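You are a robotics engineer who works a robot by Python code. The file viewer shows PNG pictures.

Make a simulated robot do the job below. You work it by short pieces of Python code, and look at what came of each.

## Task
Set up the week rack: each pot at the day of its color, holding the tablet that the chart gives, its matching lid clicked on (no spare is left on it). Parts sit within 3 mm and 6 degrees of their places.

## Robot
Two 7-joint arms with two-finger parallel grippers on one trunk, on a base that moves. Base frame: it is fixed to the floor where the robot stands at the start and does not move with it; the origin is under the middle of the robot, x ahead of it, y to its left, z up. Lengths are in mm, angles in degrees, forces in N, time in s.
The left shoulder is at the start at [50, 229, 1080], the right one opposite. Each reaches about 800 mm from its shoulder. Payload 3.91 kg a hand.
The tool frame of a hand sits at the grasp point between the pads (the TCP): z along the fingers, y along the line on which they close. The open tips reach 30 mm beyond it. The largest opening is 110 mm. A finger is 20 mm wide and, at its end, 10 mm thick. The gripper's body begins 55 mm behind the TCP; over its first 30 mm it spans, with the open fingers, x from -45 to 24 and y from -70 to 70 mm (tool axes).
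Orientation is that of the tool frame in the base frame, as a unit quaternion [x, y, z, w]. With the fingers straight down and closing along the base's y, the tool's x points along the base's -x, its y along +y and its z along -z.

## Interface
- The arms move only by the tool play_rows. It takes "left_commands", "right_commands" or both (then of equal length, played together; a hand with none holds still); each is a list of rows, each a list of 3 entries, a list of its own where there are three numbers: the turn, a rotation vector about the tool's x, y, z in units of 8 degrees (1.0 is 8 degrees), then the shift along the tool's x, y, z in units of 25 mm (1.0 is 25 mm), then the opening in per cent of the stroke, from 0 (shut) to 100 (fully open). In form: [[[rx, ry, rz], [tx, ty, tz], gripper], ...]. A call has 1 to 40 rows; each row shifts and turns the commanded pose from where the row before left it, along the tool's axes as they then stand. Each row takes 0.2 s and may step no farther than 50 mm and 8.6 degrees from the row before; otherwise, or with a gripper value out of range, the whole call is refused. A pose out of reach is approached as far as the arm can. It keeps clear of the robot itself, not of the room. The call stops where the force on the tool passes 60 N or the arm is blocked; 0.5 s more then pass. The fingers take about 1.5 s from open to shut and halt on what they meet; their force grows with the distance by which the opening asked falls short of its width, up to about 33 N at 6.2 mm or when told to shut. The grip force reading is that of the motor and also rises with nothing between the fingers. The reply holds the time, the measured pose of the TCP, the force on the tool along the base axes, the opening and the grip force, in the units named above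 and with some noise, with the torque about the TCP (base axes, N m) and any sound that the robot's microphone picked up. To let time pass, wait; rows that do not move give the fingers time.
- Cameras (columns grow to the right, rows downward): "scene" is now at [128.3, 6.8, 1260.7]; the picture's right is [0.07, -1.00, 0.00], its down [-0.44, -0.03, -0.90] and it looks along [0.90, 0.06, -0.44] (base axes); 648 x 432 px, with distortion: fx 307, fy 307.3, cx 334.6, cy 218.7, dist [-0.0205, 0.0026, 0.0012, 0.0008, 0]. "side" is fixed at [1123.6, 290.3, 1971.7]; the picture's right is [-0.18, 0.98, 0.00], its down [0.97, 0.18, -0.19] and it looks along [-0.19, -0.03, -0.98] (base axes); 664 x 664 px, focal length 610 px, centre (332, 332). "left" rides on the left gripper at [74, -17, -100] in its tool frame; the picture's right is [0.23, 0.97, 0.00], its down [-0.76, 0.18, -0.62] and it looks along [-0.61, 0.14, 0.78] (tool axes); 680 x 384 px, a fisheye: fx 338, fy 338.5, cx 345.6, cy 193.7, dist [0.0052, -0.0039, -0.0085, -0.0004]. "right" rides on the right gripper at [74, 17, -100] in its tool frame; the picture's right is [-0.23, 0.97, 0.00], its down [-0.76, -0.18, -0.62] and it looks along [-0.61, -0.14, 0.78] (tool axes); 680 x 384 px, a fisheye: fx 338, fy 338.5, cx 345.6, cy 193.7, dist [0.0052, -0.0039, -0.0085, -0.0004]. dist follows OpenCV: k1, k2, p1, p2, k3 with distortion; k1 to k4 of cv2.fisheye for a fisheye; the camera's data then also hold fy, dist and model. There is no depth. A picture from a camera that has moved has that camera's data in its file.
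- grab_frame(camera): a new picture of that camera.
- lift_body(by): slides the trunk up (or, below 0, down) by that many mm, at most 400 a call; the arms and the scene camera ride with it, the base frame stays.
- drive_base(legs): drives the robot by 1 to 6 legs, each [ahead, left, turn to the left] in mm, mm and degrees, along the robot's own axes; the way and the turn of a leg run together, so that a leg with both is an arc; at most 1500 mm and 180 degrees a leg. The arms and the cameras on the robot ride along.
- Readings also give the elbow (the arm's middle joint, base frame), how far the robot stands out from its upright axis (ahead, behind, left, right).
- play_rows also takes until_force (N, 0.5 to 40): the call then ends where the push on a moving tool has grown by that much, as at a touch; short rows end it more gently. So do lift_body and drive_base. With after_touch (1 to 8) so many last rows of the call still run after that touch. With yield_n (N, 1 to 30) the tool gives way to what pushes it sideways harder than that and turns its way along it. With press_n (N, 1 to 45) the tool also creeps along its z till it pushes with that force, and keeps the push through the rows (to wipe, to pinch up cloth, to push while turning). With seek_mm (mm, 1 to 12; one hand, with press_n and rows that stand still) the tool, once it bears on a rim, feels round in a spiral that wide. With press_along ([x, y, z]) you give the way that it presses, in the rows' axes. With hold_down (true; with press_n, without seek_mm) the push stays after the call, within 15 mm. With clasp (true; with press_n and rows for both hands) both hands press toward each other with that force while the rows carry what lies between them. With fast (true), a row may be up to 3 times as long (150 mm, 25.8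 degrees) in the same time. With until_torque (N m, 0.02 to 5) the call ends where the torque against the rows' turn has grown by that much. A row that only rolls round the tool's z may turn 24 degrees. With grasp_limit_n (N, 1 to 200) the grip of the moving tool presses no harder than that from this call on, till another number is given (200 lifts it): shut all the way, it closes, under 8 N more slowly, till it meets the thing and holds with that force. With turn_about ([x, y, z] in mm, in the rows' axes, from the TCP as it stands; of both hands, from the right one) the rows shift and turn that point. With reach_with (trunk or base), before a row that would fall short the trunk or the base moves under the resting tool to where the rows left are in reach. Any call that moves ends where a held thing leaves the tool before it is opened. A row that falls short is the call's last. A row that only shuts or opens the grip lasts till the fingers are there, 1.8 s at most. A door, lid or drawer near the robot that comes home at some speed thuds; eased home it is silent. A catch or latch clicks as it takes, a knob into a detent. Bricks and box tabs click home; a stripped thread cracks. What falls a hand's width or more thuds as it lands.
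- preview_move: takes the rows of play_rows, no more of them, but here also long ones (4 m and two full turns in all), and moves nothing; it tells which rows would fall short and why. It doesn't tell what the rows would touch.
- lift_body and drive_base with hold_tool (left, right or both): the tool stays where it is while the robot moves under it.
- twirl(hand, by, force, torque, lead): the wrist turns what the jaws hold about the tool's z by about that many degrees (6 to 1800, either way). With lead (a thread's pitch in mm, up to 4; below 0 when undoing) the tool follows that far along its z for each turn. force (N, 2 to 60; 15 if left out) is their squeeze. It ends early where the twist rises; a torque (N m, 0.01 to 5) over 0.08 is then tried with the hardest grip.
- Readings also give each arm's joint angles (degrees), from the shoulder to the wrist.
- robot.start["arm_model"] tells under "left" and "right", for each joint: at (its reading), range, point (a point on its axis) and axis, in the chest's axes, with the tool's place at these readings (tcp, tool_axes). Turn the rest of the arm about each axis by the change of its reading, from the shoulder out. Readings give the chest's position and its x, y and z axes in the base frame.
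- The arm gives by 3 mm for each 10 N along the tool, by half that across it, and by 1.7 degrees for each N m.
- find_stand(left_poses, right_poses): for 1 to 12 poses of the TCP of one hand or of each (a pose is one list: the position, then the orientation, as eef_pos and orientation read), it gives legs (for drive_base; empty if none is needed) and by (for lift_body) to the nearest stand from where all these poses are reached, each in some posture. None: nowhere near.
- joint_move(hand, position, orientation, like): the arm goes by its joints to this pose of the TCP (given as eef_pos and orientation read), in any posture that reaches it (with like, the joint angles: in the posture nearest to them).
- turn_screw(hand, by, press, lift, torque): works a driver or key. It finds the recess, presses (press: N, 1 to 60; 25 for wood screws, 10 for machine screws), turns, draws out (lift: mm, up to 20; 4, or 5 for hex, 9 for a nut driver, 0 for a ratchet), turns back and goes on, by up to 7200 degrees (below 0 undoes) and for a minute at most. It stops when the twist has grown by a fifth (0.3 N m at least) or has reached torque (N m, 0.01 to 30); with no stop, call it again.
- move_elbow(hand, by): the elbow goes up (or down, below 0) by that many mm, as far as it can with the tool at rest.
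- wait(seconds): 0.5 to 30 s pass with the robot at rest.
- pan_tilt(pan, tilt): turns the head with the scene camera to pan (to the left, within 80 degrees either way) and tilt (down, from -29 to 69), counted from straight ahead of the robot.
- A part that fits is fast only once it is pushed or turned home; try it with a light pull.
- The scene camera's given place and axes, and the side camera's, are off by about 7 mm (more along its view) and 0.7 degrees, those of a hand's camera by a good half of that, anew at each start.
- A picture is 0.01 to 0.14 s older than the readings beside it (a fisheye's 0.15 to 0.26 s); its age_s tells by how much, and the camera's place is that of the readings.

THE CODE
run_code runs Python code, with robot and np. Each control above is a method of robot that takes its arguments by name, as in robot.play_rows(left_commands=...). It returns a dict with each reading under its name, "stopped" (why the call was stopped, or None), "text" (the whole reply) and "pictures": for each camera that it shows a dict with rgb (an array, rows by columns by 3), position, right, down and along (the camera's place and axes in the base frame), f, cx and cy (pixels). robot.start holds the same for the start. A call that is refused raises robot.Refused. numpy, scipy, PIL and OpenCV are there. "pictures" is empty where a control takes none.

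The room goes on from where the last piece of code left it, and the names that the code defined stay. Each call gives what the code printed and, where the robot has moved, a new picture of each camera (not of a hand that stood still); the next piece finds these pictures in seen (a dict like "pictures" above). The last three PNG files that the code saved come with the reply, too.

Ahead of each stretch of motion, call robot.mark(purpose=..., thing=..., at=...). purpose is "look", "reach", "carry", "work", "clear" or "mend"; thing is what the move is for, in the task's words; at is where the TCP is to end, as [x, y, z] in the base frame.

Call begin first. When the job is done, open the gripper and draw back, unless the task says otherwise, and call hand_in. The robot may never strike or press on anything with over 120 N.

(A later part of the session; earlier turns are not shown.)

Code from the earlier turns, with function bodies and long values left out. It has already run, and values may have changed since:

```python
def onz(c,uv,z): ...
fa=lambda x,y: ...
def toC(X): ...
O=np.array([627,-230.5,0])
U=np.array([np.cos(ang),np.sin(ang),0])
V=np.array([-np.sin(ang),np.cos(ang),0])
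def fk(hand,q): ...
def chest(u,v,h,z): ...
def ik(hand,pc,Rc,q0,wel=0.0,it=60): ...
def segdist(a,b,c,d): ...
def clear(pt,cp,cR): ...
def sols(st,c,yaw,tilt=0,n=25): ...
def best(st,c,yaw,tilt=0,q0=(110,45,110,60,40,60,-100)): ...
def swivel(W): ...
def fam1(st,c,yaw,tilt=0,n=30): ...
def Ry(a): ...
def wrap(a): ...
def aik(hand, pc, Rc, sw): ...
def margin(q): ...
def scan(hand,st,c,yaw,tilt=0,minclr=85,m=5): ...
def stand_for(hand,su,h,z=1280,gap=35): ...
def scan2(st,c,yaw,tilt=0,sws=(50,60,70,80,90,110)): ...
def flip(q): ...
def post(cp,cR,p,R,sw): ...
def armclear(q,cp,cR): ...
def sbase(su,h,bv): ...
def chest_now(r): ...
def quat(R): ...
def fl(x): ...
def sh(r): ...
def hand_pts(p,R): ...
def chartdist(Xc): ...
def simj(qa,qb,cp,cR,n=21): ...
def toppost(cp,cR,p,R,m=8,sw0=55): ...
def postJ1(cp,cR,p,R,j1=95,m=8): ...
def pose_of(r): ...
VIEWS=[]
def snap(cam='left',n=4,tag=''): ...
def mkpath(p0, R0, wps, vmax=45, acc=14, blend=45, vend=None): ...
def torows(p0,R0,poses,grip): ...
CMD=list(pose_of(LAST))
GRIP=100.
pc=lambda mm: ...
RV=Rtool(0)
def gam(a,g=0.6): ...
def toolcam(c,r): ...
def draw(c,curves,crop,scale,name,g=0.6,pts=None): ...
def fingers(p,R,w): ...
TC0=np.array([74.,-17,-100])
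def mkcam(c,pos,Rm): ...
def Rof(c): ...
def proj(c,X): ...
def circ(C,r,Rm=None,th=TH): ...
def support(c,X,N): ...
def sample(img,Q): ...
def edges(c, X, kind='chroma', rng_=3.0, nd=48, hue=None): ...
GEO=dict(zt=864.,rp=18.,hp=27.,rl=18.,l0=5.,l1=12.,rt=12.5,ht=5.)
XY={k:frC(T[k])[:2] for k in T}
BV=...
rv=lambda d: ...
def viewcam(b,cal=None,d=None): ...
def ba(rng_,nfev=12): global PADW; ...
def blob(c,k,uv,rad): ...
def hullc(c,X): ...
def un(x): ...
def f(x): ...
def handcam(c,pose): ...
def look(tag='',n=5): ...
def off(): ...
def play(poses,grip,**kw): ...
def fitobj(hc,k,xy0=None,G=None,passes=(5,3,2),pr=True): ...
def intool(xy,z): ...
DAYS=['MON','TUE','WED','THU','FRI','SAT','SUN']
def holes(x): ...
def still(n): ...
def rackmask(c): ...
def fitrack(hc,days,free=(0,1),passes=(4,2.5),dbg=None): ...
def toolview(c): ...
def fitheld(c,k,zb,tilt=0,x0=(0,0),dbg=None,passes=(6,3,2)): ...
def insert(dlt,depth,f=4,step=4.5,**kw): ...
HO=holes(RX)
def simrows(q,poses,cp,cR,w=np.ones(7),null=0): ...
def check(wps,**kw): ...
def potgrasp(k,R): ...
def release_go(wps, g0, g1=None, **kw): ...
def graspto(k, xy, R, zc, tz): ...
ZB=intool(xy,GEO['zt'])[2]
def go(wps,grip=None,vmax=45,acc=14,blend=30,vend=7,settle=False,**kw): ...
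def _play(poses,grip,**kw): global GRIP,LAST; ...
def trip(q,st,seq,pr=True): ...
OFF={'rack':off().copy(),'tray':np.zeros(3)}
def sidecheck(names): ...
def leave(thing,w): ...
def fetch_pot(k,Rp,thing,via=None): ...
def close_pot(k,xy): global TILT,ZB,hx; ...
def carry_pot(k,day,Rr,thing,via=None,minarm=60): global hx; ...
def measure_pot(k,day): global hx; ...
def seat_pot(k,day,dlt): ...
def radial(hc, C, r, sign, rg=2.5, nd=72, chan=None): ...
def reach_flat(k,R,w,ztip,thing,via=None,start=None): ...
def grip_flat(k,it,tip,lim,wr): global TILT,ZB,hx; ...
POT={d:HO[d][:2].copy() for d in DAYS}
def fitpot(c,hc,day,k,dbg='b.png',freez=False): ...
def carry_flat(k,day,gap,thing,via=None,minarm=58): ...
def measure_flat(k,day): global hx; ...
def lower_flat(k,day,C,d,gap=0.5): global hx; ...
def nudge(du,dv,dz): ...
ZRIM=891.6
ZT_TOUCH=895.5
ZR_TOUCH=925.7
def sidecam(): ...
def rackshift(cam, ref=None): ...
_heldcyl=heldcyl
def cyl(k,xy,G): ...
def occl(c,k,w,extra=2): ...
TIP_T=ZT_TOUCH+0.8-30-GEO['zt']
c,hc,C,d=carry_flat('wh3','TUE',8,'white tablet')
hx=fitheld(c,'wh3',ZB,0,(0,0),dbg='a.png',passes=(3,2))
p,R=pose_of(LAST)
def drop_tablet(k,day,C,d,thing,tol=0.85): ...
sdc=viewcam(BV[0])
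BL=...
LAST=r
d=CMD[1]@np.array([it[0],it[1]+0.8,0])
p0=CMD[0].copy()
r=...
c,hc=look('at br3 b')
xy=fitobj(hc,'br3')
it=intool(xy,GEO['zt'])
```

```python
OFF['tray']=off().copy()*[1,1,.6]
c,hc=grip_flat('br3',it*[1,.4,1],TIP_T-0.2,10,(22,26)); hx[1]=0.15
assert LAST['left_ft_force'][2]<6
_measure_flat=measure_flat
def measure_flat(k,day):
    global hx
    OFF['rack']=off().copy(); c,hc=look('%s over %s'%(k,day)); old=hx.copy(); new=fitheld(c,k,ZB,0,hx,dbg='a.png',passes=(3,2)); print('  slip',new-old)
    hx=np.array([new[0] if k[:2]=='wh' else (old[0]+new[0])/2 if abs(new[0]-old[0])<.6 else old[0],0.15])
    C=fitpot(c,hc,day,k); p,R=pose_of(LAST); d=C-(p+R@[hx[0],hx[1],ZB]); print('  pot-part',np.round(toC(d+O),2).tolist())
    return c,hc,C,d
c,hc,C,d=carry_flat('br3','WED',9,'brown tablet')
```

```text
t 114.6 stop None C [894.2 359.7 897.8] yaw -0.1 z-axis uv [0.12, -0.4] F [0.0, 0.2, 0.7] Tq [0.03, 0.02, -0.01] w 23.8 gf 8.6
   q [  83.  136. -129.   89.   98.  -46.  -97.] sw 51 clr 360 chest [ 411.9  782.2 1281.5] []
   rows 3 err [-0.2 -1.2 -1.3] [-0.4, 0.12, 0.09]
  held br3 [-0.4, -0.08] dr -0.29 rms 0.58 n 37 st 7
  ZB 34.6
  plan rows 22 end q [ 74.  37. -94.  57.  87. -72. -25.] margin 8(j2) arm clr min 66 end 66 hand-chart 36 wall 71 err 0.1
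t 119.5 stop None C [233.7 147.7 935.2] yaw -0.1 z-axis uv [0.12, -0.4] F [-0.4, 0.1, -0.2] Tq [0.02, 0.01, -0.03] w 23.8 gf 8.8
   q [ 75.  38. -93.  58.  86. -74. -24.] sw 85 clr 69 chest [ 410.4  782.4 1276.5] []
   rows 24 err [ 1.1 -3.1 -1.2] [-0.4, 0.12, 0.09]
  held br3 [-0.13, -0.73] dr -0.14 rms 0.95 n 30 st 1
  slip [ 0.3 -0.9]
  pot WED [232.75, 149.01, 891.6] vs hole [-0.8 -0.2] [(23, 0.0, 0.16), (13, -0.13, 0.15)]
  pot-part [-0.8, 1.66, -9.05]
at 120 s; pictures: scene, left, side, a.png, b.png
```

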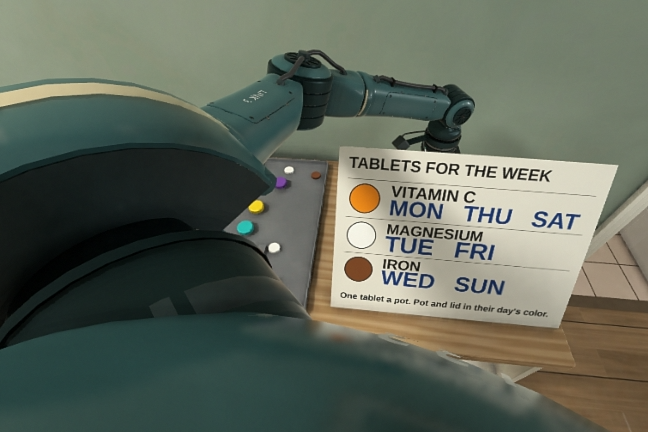

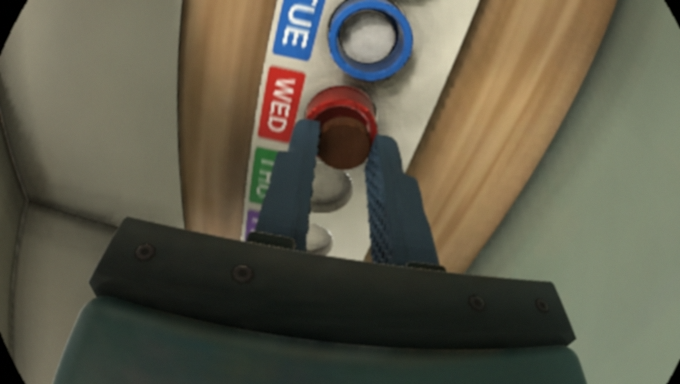

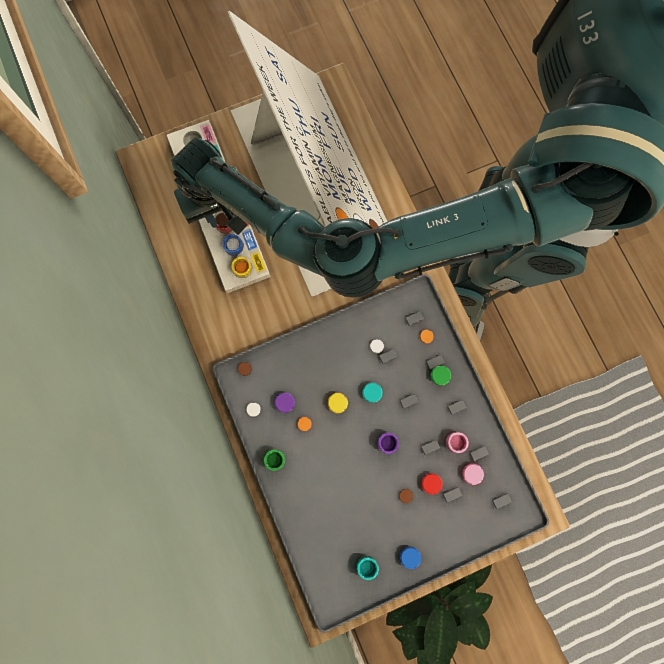

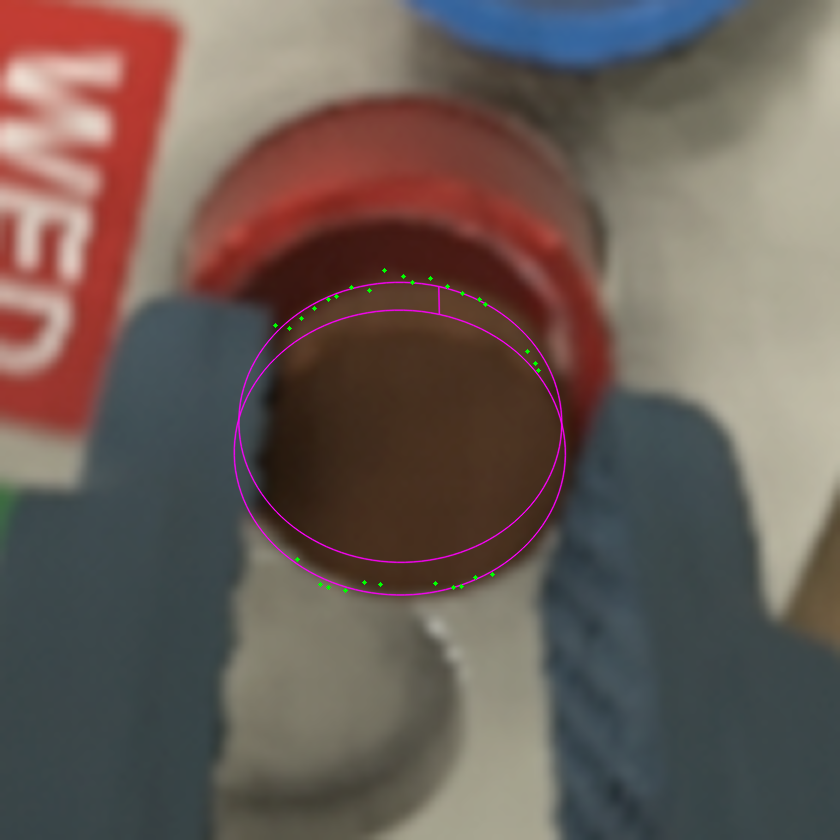

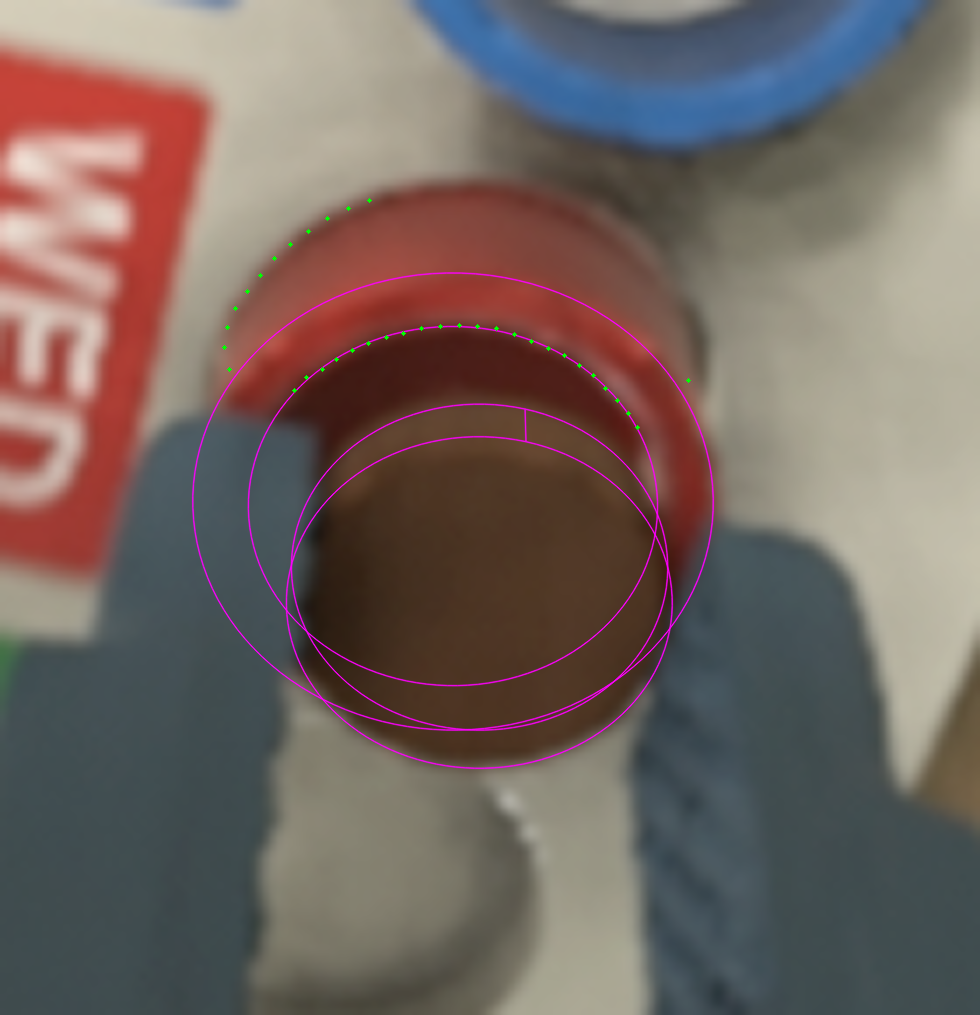

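```python
ok,e2=drop_tablet('br3','WED',C,d,'brown tablet')
print(toC(LAST['left_elbow']))
```

```text
t 120.6 stop None C [233.6 151.1 927.6] yaw -0.1 z-axis uv [0.12, -0.4] F [-0.2, -0.1, -0.6] Tq [0.02, -0.03, 0.01] w 23.8 gf 9.2
   q [ 74.  38. -93.  57.  86. -73. -24.] sw 85 clr 64 chest [ 410.4  782.5 1276.5] []
   rows 5 err [ 1.7 -1.4 -0.5] [-0.4, 0.12, 0.09]
   >> ['left_mean force: [0.01, -0.37, 0.15]']
  by reading [-0.64, -1.69, -1.45]
  pot WED [234.8, 150.09, 891.6] vs hole [1.2 0.9] [(22, -0.04, 0.53), (13, -0.22, 0.04)]
  by picture [1.4, -0.61, -1.45]
  NOT RELEASED
[ 483.8  287.6 1203.3]
at 121 s; pictures: scene, left, side, b.png
```

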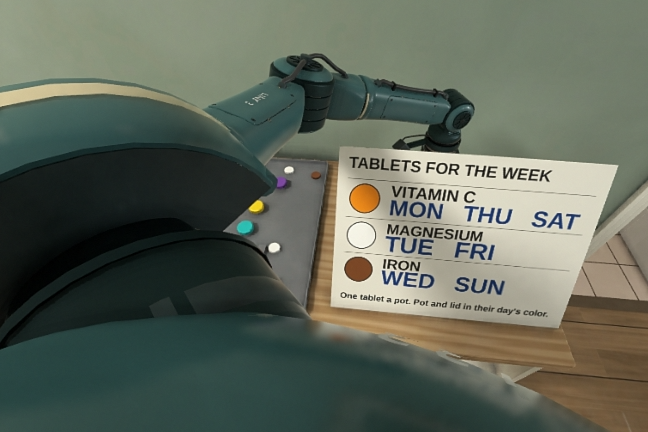

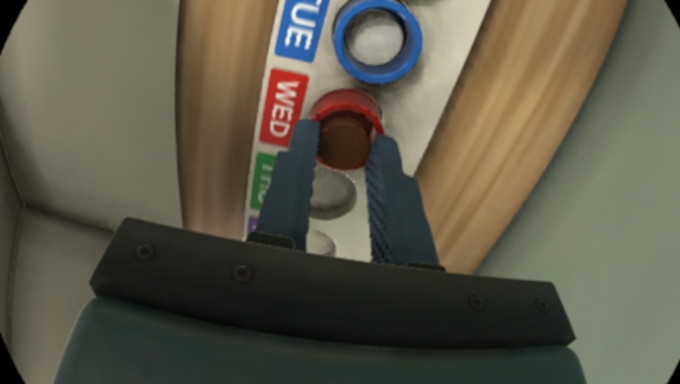

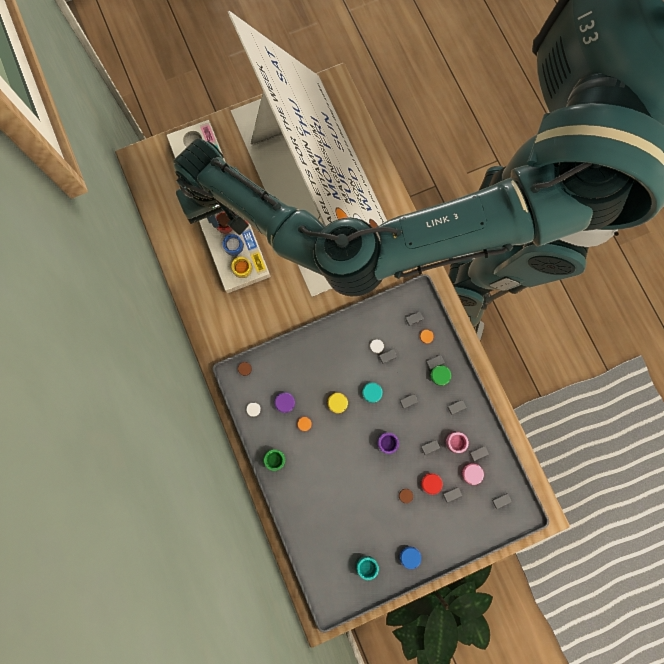

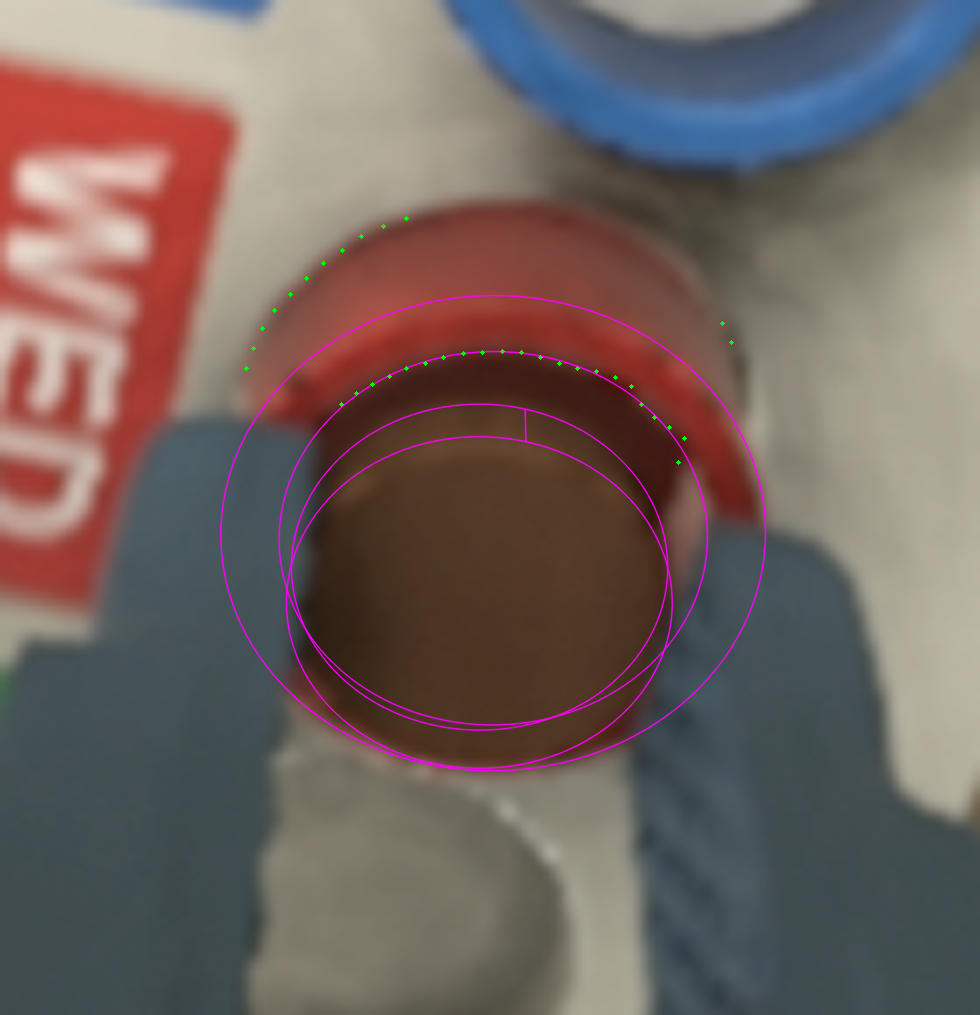

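```python
for v in VIEWS[-2:]+[v for v in VIEWS if v['tag'] in('over WED',)]:
    h_=handcam(v,v['pose']); print(v['tag'],toC(v['pose'][0]),'cmd',toC(v['cmd'][0]),'campos-based',toC(v['position']-v['pose'][1]@TC0),v['age_s'])
    fitpot(v,h_,'TUE','br3' if 'br3' in v['tag'] else None,None,True); fitrack(h_,['THU','FRI'],(0,1))
c,hc=look('br3 again'); C2=fitpot(c,hc,'WED','br3')
```

```text
br3 over WED [233.7 147.7 935.2] cmd [232.7 150.8 936.4] campos-based [234.7 150.1 935.1] 0.183
  pot TUE [280.45, 146.76, 893.51] vs hole [-0.1 -0.7] [(46, -0.12, 0.64), (38, 0.15, 0.44), (9, 0.06, 0.12)]
  rack [327.28, 144.91, -2.15, 47.05, 878.0, 18.8] rms 0.29 [('THU', 32), ('FRI', 26)]
br3 at WED [233.6 151.1 927.6] cmd [231.9 152.5 928.1] campos-based [233.8 150.3 926.5] 0.185
  pot TUE [282.45, 148.32, 894.56] vs hole [1.9 0.9] [(43, -0.02, 0.57), (38, 0.31, 0.51), (8, -0.02, 0.11)]
  rack [329.03, 146.09, -2.15, 47.05, 878.0, 18.8] rms 0.21 [('THU', 37), ('FRI', 21)]
over WED [240.3 150.  925.8] cmd [239.3 151.3 927.5] campos-based [241.4 150.3 926.7] 0.185
  pot TUE [280.35, 147.63, 892.75] vs hole [-0.2  0.2] [(54, -0.05, 0.34), (39, 0.08, 0.4), (16, -0.1, 0.14)]
  rack [327.4, 146.13, -2.15, 47.05, 878.0, 18.8] rms 0.27 [('THU', 23), ('FRI', 47)]
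  pot WED [234.8, 150.05, 891.6] vs hole [1.2 0.8] [(22, -0.04, 0.52), (14, -0.22, 0.04)]
at 121 s; pictures: b.png
```

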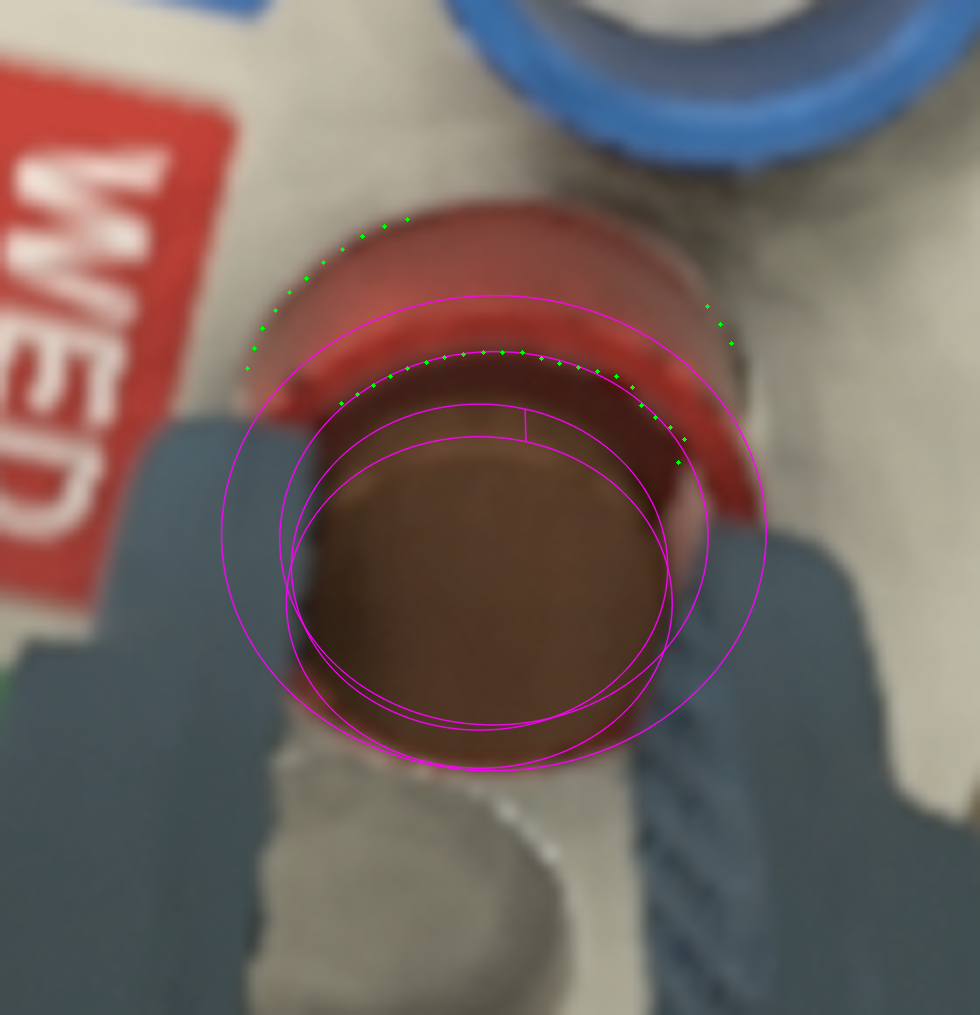

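```python
def fix_and_drop(k,day,e,thing,tol=0.85,dz=0):
    robot.mark(purpose='carry',thing=thing,at=fl(CMD[0]+[e[0],e[1],dz]))
    t=CMD[0]+[e[0],e[1],dz]; play([(t,CMD[1])]*3,GRIP)
    c,hc=look('%s at %s b'%(k,day)); C2=fitpot(c,hc,day,k); p,R=pose_of(LAST); e2=C2-(p+R@[hx[0],hx[1],ZB]); print('  by picture',np.round(toC(e2+O),2).tolist())
    if np.linalg.norm(e2[:2])>tol: print('  NOT RELEASED'); return False,e2
    leave(thing,40); c,hc=look(k+' dropped'); draw(hc,[],(275,60,415,205),6,'c.png',g=.6); return True,e2
ok,e2=fix_and_drop('br3','WED',e2,'brown tablet')
```

```text
t 121.3 stop None C [235.3 150.2 926.4] yaw 0.0 z-axis uv [0.12, -0.4] F [0.4, -0.2, 0.5] Tq [-0.02, 0.03, 0.02] w 23.8 gf 8.9
   q [ 74.  38. -93.  58.  86. -73. -24.] sw 85 clr 64 chest [ 410.4  782.5 1276.5] []
   rows 3 err [ 2.  -1.7 -1.7] [-0.4, 0.12, -0.02]
   >> ['left_mean force: [-0.11, -0.12, 0.49]']
  pot WED [235.65, 149.91, 891.6] vs hole [2.1 0.7] [(21, -0.25, 0.56), (13, -0.55, 0.16), (21, -0.19, 0.09)]
  by picture [0.57, 0.1, -0.25]
t 122.1 stop None C [235.4 150.1 926.3] yaw 0.0 z-axis uv [0.12, -0.4] F [-0.5, 0.1, 0.9] Tq [-0.06, -0.01, -0.01] w 39.9 gf 0.0
   q [ 74.  38. -93.  58.  86. -73. -24.] sw 85 clr 64 chest [ 410.4  782.4 1276.5] []
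   rows 1 err [ 2.1 -1.7 -1.8] [-0.4, 0.12, -0.02]
   >> ['left_mean force: [-0.11, -0.26, 0.04]']
at 122 s; pictures: scene, left, side, b.png, c.png
```

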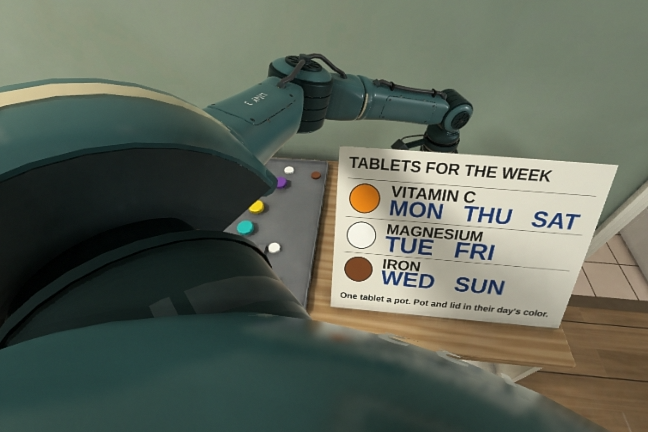

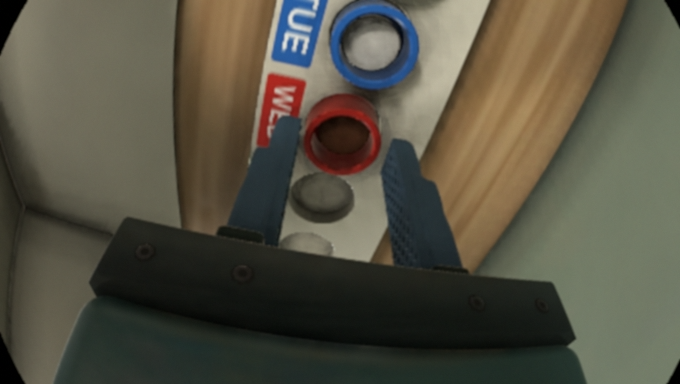

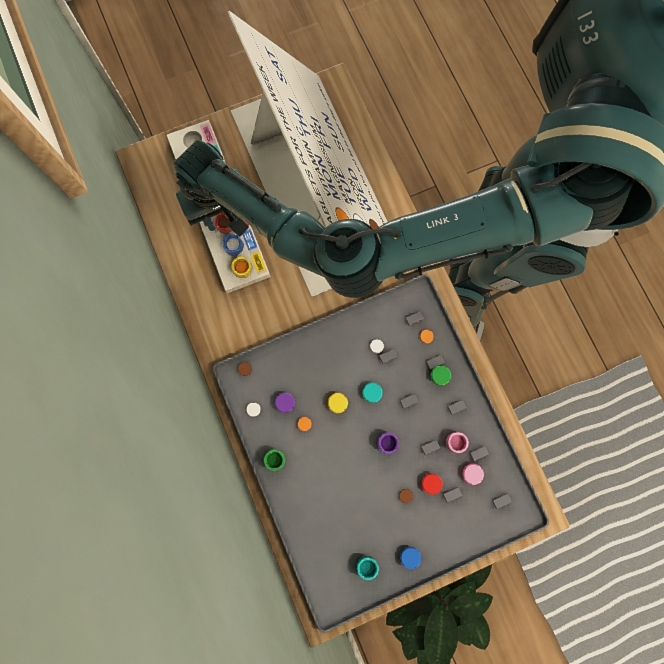

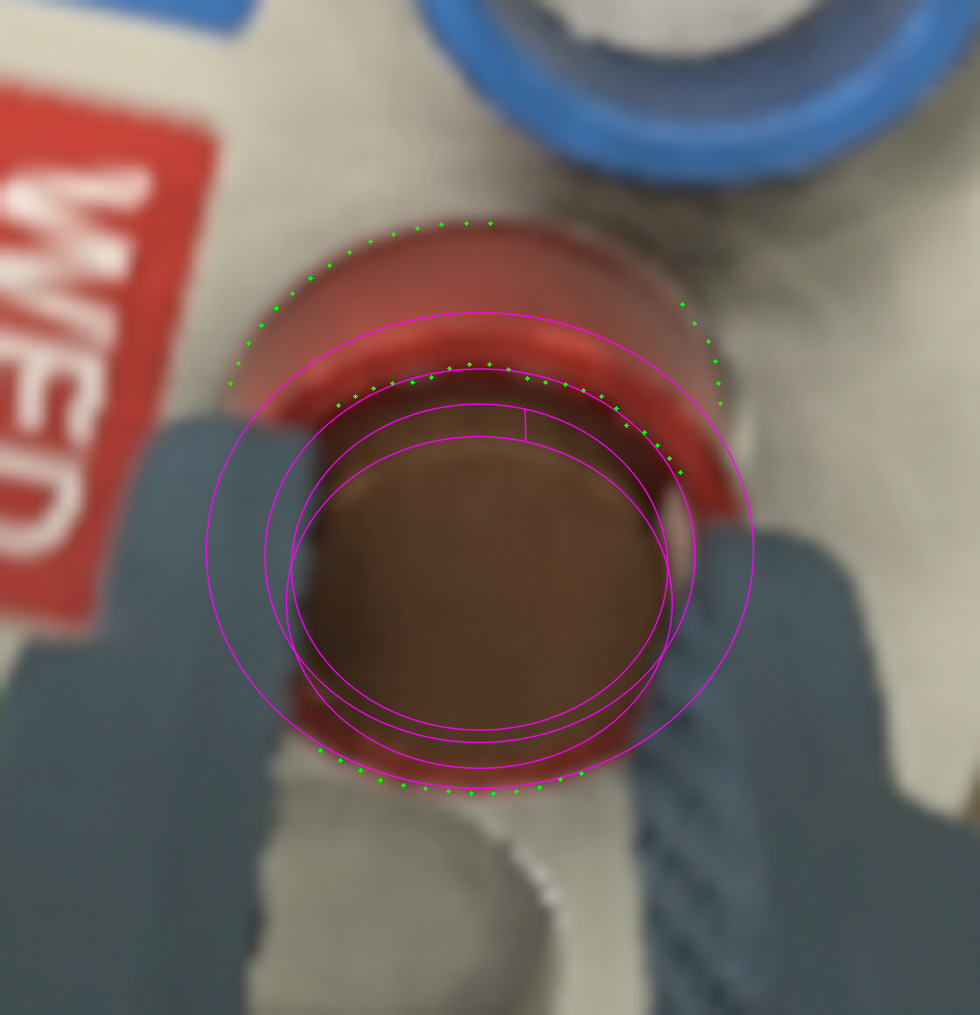

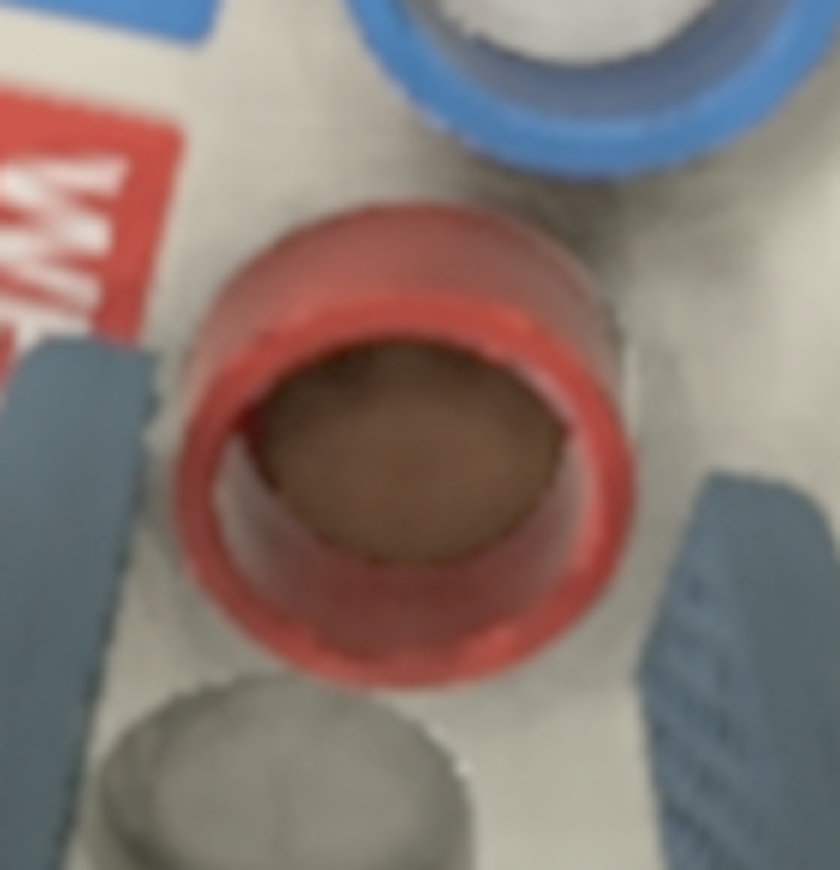

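```python
GONE={'pot_blue0','pot_blue','pot_yellow','pot_red','or1','wh3','br3'}
def room(k,yaw,w,low=True):
    # least gap between the open fingertips and ribs, other parts and the tray's rim
    c0=toC([*XY[k],0])[:2]; a=np.radians(yaw); ex=np.array([np.cos(a),np.sin(a)]); ey=np.array([np.sin(a),-np.cos(a)])
    F=np.array([c0+x*ex+s*(w/2+y)*ey for s in(-1,1) for x in np.linspace(-10,10,11) for y in np.linspace(0,10.5,6)]); o=[]
    if low:
        for i,b in enumerate(BL): o.append((np.linalg.norm(np.maximum(np.abs(F-b)-[7.8,15.5],0),axis=1).min(),'rib%d'%i))
    for j in XY:
        if j!=k and j not in GONE and (low or j[:3]!='xx'): o.append((np.linalg.norm(F-toC([*XY[j],0])[:2],axis=1).min()-(18 if j[:3] in('pot','lid') else 12.5),j))
    d,n=min(o); return '%s:%.0f'%(n,d)
for k,w in (('lid_yellow',50),('lid_blue',50),('lid_red',50),('lid_green',48),('lid_purple',50),('lid_teal',50),('lid_pink',48),('or2',40),('or3',40),('wh1',38),('br2',40)):
    print('%-10s'%k,[(y,room(k,y,w)) for y in(-40,-20,0,20,40,60,90)])
for k in('pot_teal','pot_purple','pot_pink','pot_green'): print(k,[(y,room(k,y,54,False)) for y in(0,30,60,90,120)])
sidecheck(['lid_yellow','lid_blue','lid_red'])
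OFF['tray']=np.array(toC([0,0,0])*0)+(-0.0*U-1.0*V)+[0,0,-0.8]
c,hc,xy,it=reach_flat('lid_yellow',RV,50,12.5,'yellow lid')
```

```text
lid_yellow [(-40, 'lid_teal:15'), (-20, 'lid_teal:11'), (0, 'lid_teal:12'), (20, 'lid_teal:13'), (40, 'lid_teal:21'), (60, 'lid_teal:33'), (90, 'lid_teal:40')]
lid_blue   [(-40, 'pot_teal:23'), (-20, 'pot_teal:22'), (0, 'pot_teal:22'), (20, 'pot_teal:24'), (40, 'pot_teal:33'), (60, 'pot_teal:45'), (90, 'pot_teal:47')]
lid_red    [(-40, 'rib7:0'), (-20, 'br2:1'), (0, 'br2:2'), (20, 'br2:1'), (40, 'br2:10'), (60, 'rib5:14'), (90, 'rib7:1')]
lid_green  [(-40, 'rib2:0'), (-20, 'rib2:6'), (0, 'rib2:10'), (20, 'rib2:2'), (40, 'rib2:0'), (60, 'rib2:0'), (90, 'rib2:0')]
lid_purple [(-40, 'or2:6'), (-20, 'wh2:11'), (0, 'wh2:10'), (20, 'wh2:13'), (40, 'wh2:24'), (60, 'or2:17'), (90, 'or2:3')]
lid_teal   [(-40, 'lid_yellow:15'), (-20, 'lid_yellow:11'), (0, 'lid_yellow:12'), (20, 'lid_yellow:13'), (40, 'rib1:20'), (60, 'rib1:20'), (90, 'rib3:29')]
lid_pink   [(-40, 'pot_pink:18'), (-20, 'rib7:10'), (0, 'rib7:0'), (20, 'rib6:0'), (40, 'rib6:0'), (60, 'rib6:0'), (90, 'rib6:1')]
or2        [(-40, 'lid_purple:4'), (-20, 'lid_purple:12'), (0, 'lid_purple:21'), (20, 'lid_yellow:21'), (40, 'lid_purple:20'), (60, 'lid_purple:11'), (90, 'lid_purple:2')]
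or3        [(-40, 'rib0:4'), (-20, 'rib0:12'), (0, 'rib0:22'), (20, 'rib0:17'), (40, 'rib0:9'), (60, 'rib0:0'), (90, 'rib0:1')]
wh1        [(-40, 'rib1:0'), (-20, 'rib1:0'), (0, 'rib1:9'), (20, 'rib1:9'), (40, 'rib1:3'), (60, 'rib1:0'), (90, 'rib1:0')]
br2        [(-40, 'lid_red:6'), (-20, 'lid_red:0'), (0, 'lid_red:2'), (20, 'lid_red:0'), (40, 'lid_red:5'), (60, 'lid_red:15'), (90, 'lid_red:27')]
pot_teal [(0, 'lid_blue:20'), (30, 'lid_blue:27'), (60, 'lid_blue:45'), (90, 'lid_blue:48'), (120, 'lid_blue:31')]
pot_purple [(0, 'pot_pink:67'), (30, 'lid_teal:50'), (60, 'lid_teal:38'), (90, 'lid_teal:38'), (120, 'lid_teal:43')]
pot_pink [(0, 'lid_red:33'), (30, 'lid_pink:26'), (60, 'lid_pink:9'), (90, 'lid_pink:6'), (120, 'lid_pink:7')]
pot_green [(0, 'or2:33'), (30, 'or2:32'), (60, 'or2:34'), (90, 'wh2:49'), (120, 'wh2:49')]
  side {'lid_yellow': [-0.1, -0.2], 'lid_blue': [0.2, 0.2], 'lid_red': [-0.1, -0.0]}
  plan rows 15 end q [  67.  100. -106.   99.   88.  -51.  -46.] margin 38(j6) arm clr min 72 end 215 hand-chart 34 wall 72 err 0.1
t 125.8 stop None C [631.1 207.7 905.7] yaw 0.0 z-axis uv [0.12, -0.4] F [-0.6, 0.8, 0.2] Tq [-0.02, 0.03, 0.01] w 50.2 gf 0.1
   q [  64.   99. -104.   99.   88.  -51.  -46.] sw 59 clr 215 chest [ 410.4  782.5 1277. ] []
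   rows 17 err [ 0.7 -1.3 -0.8] [-0.4, 0.12, -0.02]
  fit lid_yellow [629.9 207.2] moved [-0.4 -0.7] n 46 rms 0.45 dr 0.02 st 25
  in tool [-1.2  0.1 42.5]
at 126 s; pictures: scene, left, side, a.png
```

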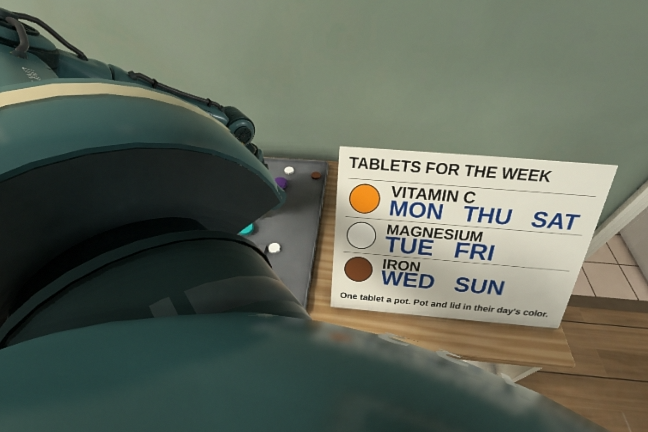

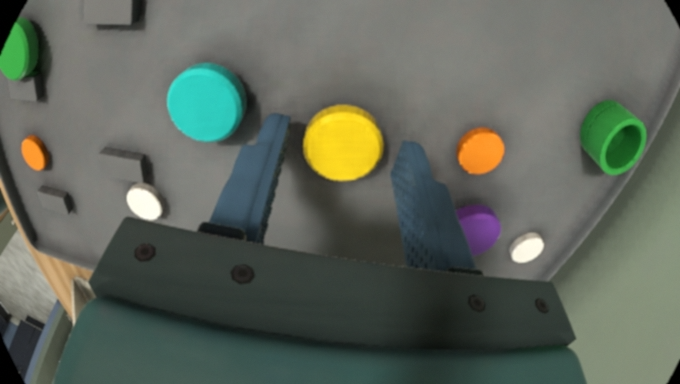

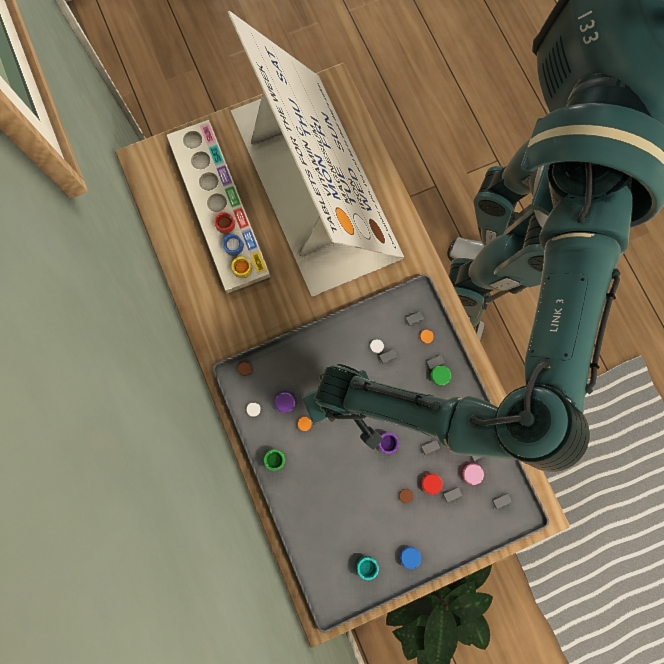

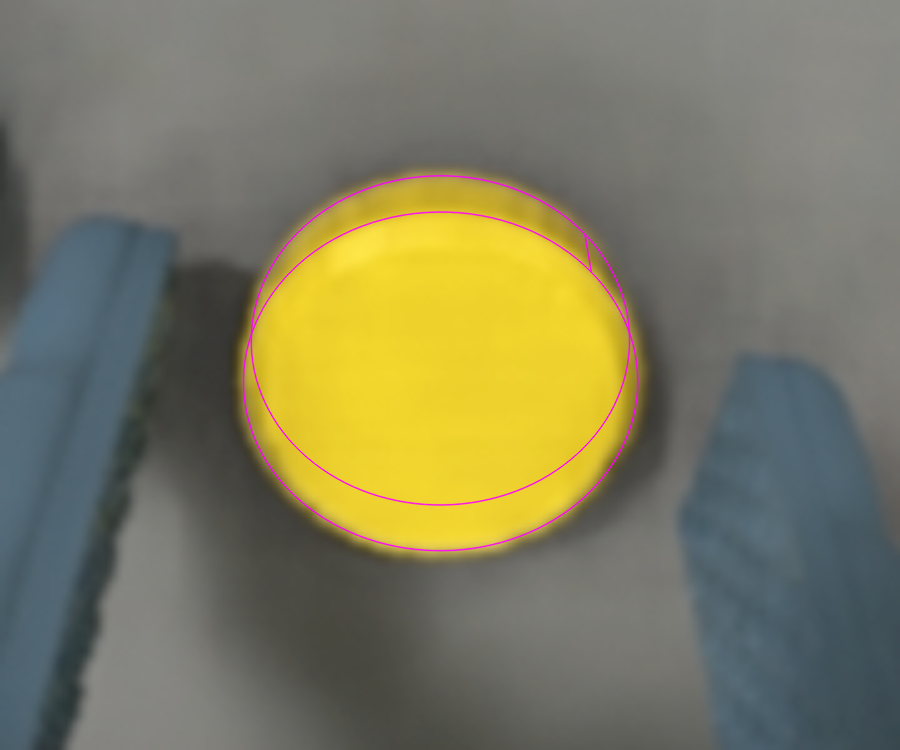

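```python
GEO['rl']=17.9
TIP_L=ZT_TOUCH+6.3-30-GEO['zt']
c,hc=grip_flat('lid_yellow',it,TIP_L,28,(31,37)); hx[1]=0.15
POT={d:HO[d][:2].copy() for d in DAYS}; OFF['rack']=1.2*U-1.9*V+[0,0,-.8]
c,hc,C,d=carry_flat('lid_yellow','MON',13,'yellow lid')
```

```text
t 127.3 stop None C [630.8 207.7 901.1] yaw 0.0 z-axis uv [0.12, -0.4] F [0.2, -0.1, 0.5] Tq [0.02, 0.03, -0.01] w 34.7 gf 25.5
   q [  64.   99. -104.   98.   88.  -50.  -45.] sw 58 clr 215 chest [ 410.4  782.4 1277. ] []
   rows 3 err [ 1.6 -1.  -1.5] [-0.4, 0.12, -0.02]
  held lid_yellow [-0.09, 0.15] dr 0.10 rms 0.28 n 38 st 26
  ZB 37.9
  plan rows 13 end q [ 71.  54. -91.  74.  84. -71. -25.] margin 39(j6) arm clr min 79 end 79 hand-chart 37 wall 70 err 0.0
t 130.4 stop None C [328.7 147.  941.4] yaw 0.0 z-axis uv [0.14, 0.08] F [-0.3, 0.1, 0.5] Tq [0.02, -0.03, -0.01] w 34.7 gf 26.1
   q [ 74.  55. -93.  75.  86. -72. -24.] sw 82 clr 88 chest [ 411.3  782.7 1278.1] []
   rows 15 err [ 2.2 -0.7 -1.9] [0.08, 0.14, -0.02]
  held lid_yellow [-0.11, 0.21] dr 0.35 rms 0.32 n 36 st 19
  slip [-0.   0.1]
  pot MON [328.98, 146.78, 891.6] vs hole [1.4 1.1] [(21, -0.04, 0.27), (17, -0.2, 0.09)]
  pot-part [0.26, -0.15, -11.95]
at 130 s; pictures: scene, left, side, a.png, b.png
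```

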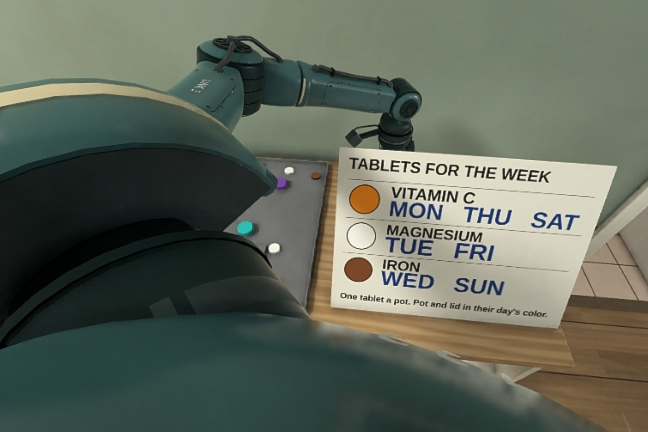

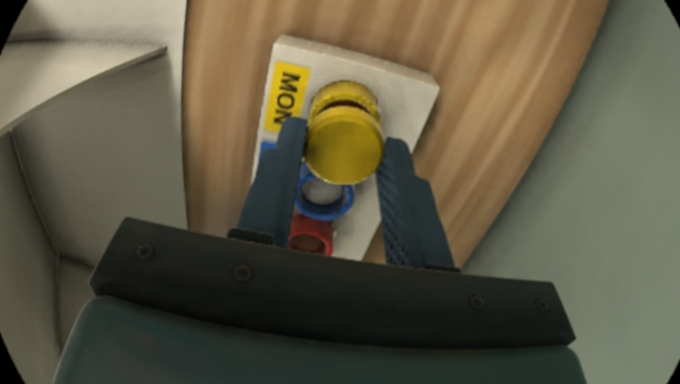

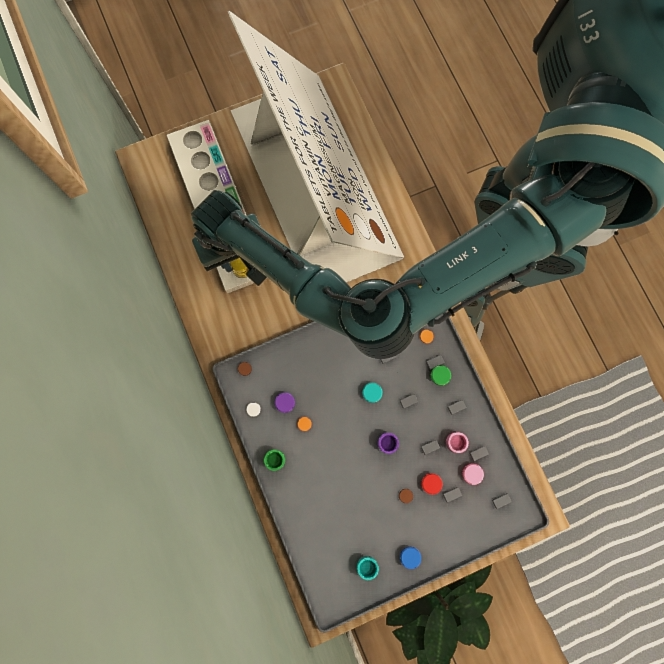

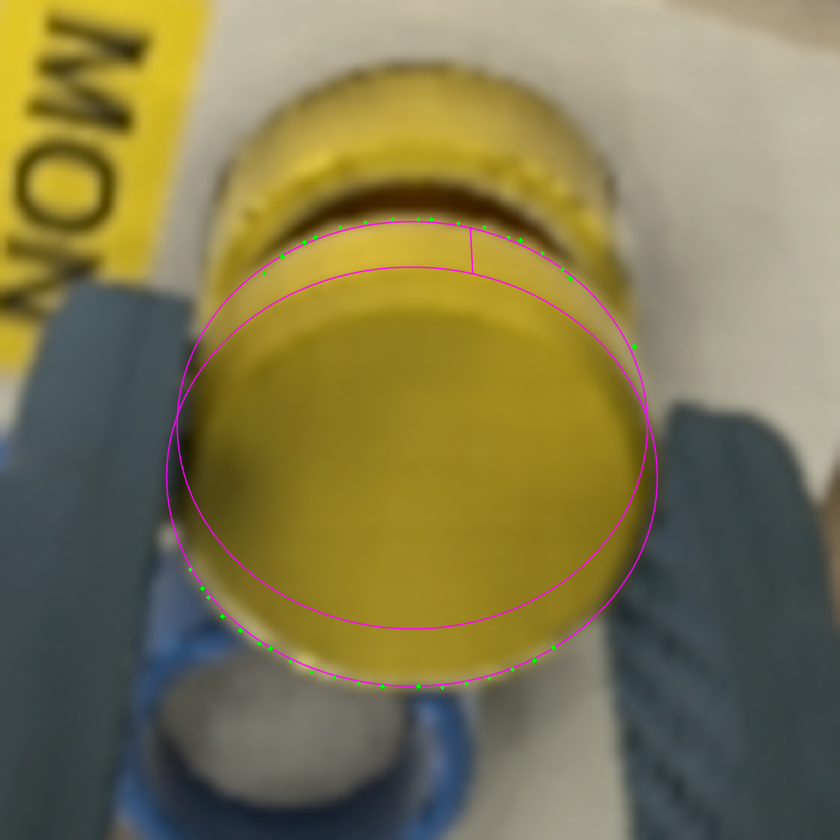

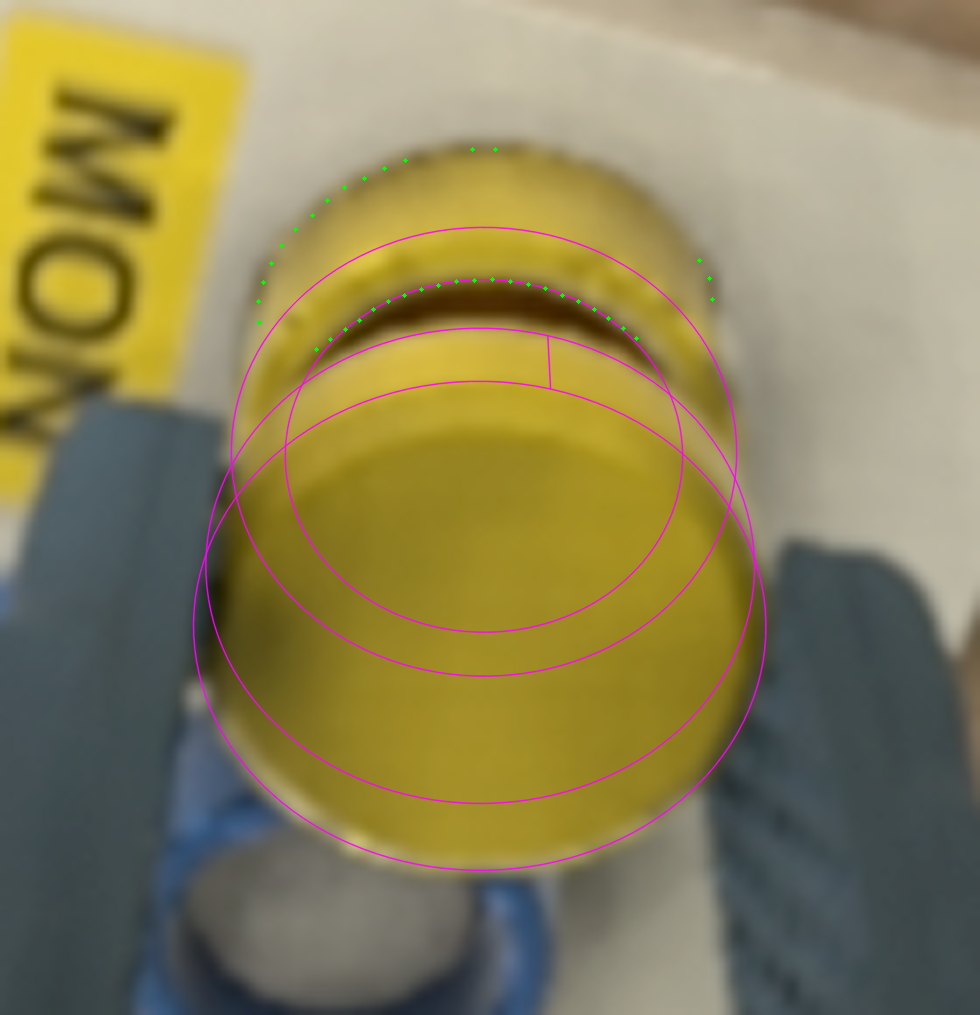

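```python
def press_rows(d,gapz,travel,f,step=2.5,**kw):
    p0=CMD[0]; xy=p0[:2]+d[:2]; zc=p0[2]+gapz   # commanded height at which the plug meets the rim
    zs=list(np.linspace(p0[2],zc+1.5,int(np.ceil((p0[2]-zc-1.5)/4.8))+1)[1:]) if p0[2]>zc+2 else []
    z0=zs[-1] if zs else p0[2]; zs+=list(np.linspace(z0,zc-travel,int(np.ceil((z0-zc+travel)/step))+1)[1:])
    return play([(np.r_[xy,z],CMD[1]) for z in zs],GRIP,until_force=f,**kw)
robot.mark(purpose='work',thing='yellow lid',at=fl(np.r_[C[:2],926.5]))
ZC=ZR_TOUCH+(ZB+GEO['zt']-ZT_TOUCH); print('plug meets rim at',ZC)
r=press_rows(d*[.5,.5,0],ZC-pose_of(LAST)[0][2],11,12); print(r['text'])
c,hc=look('yellow pressed'); draw(hc,[],(275,60,415,205),7,'a.png',g=.75); fitheld(c,'lid_yellow',ZB,0,hx,passes=(3,2))
```

```text
plug meets rim at 931.3000000000001
t 132.2 stop None C [327.2 146.2 926.9] yaw 0.0 z-axis uv [0.11, -0.03] F [0.5, 2.3, 11.0] Tq [0.12, -0.07, 0.0] w 34.7 gf 26.3
   q [ 72.  54. -93.  73.  85. -70. -25.] sw 82 clr 79 chest [ 411.6  785.3 1278.8] [('heard', 'snap')]
   rows 7 err [ 0.6 -1.5  4.7] [-0.03, 0.11, -0.02]
   >> ['heard: snap']
t: 132.2
left_eef_pos: [818.1, 72.7, 926.9]
left_orientation: [0.957, 0.29, 0.001, 0.0]
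left_ft_force: [0.5, 2.3, 11.0]
left_torque: [0.12, -0.07, 0.0]
left_grip_width: 34.7
left_gripper_force: 26.3
left_joint angles: [72.5, 53.9, -93.3, 72.7, 85.1, -70.4, -25.2]
left_elbow: [948.1, 321.3, 1217.0]
right_eef_pos: [325.1, 368.0, 1307.7]
right_orientation: [0.772, 0.635, 0.001, 0.002]
right_ft_force: [0.7, 0.2, 0.6]
right_torque: [-0.06, 0.01, 0.02]
right_grip_width: 109.9
right_gripper_force: 0.2
right_joint angles: [-17.3, 145.7, 50.0, 116.4, -35.4, 81.2, -124.2]
right_elbow: [123.4, 586.9, 1528.5]
left joints allow a turn about the tool's z of: [140.0, -190.0]
trunk travel left (down, up): [-499.0, 4.0]
robot x, y, heading: [534.2, 649.5, -101.4]
stands out: [567.0, 295.0, 527.0, 463.0]
chest position: [533.7, 651.2, 1278.8]
chest axes: [[-0.1936, -0.9811, 0.0013], [0.9811, -0.1936, 0.0008], [-0.0005, 0.0015, 1.0]]
head pan, tilt: [50.0, 49.9]
heard: snap
stops so far: 1
  held lid_yellow [-0.69, 0.09] dr -0.44 rms 0.35 n 27 st 17
at 132 s; pictures: scene, left, side, a.png
```

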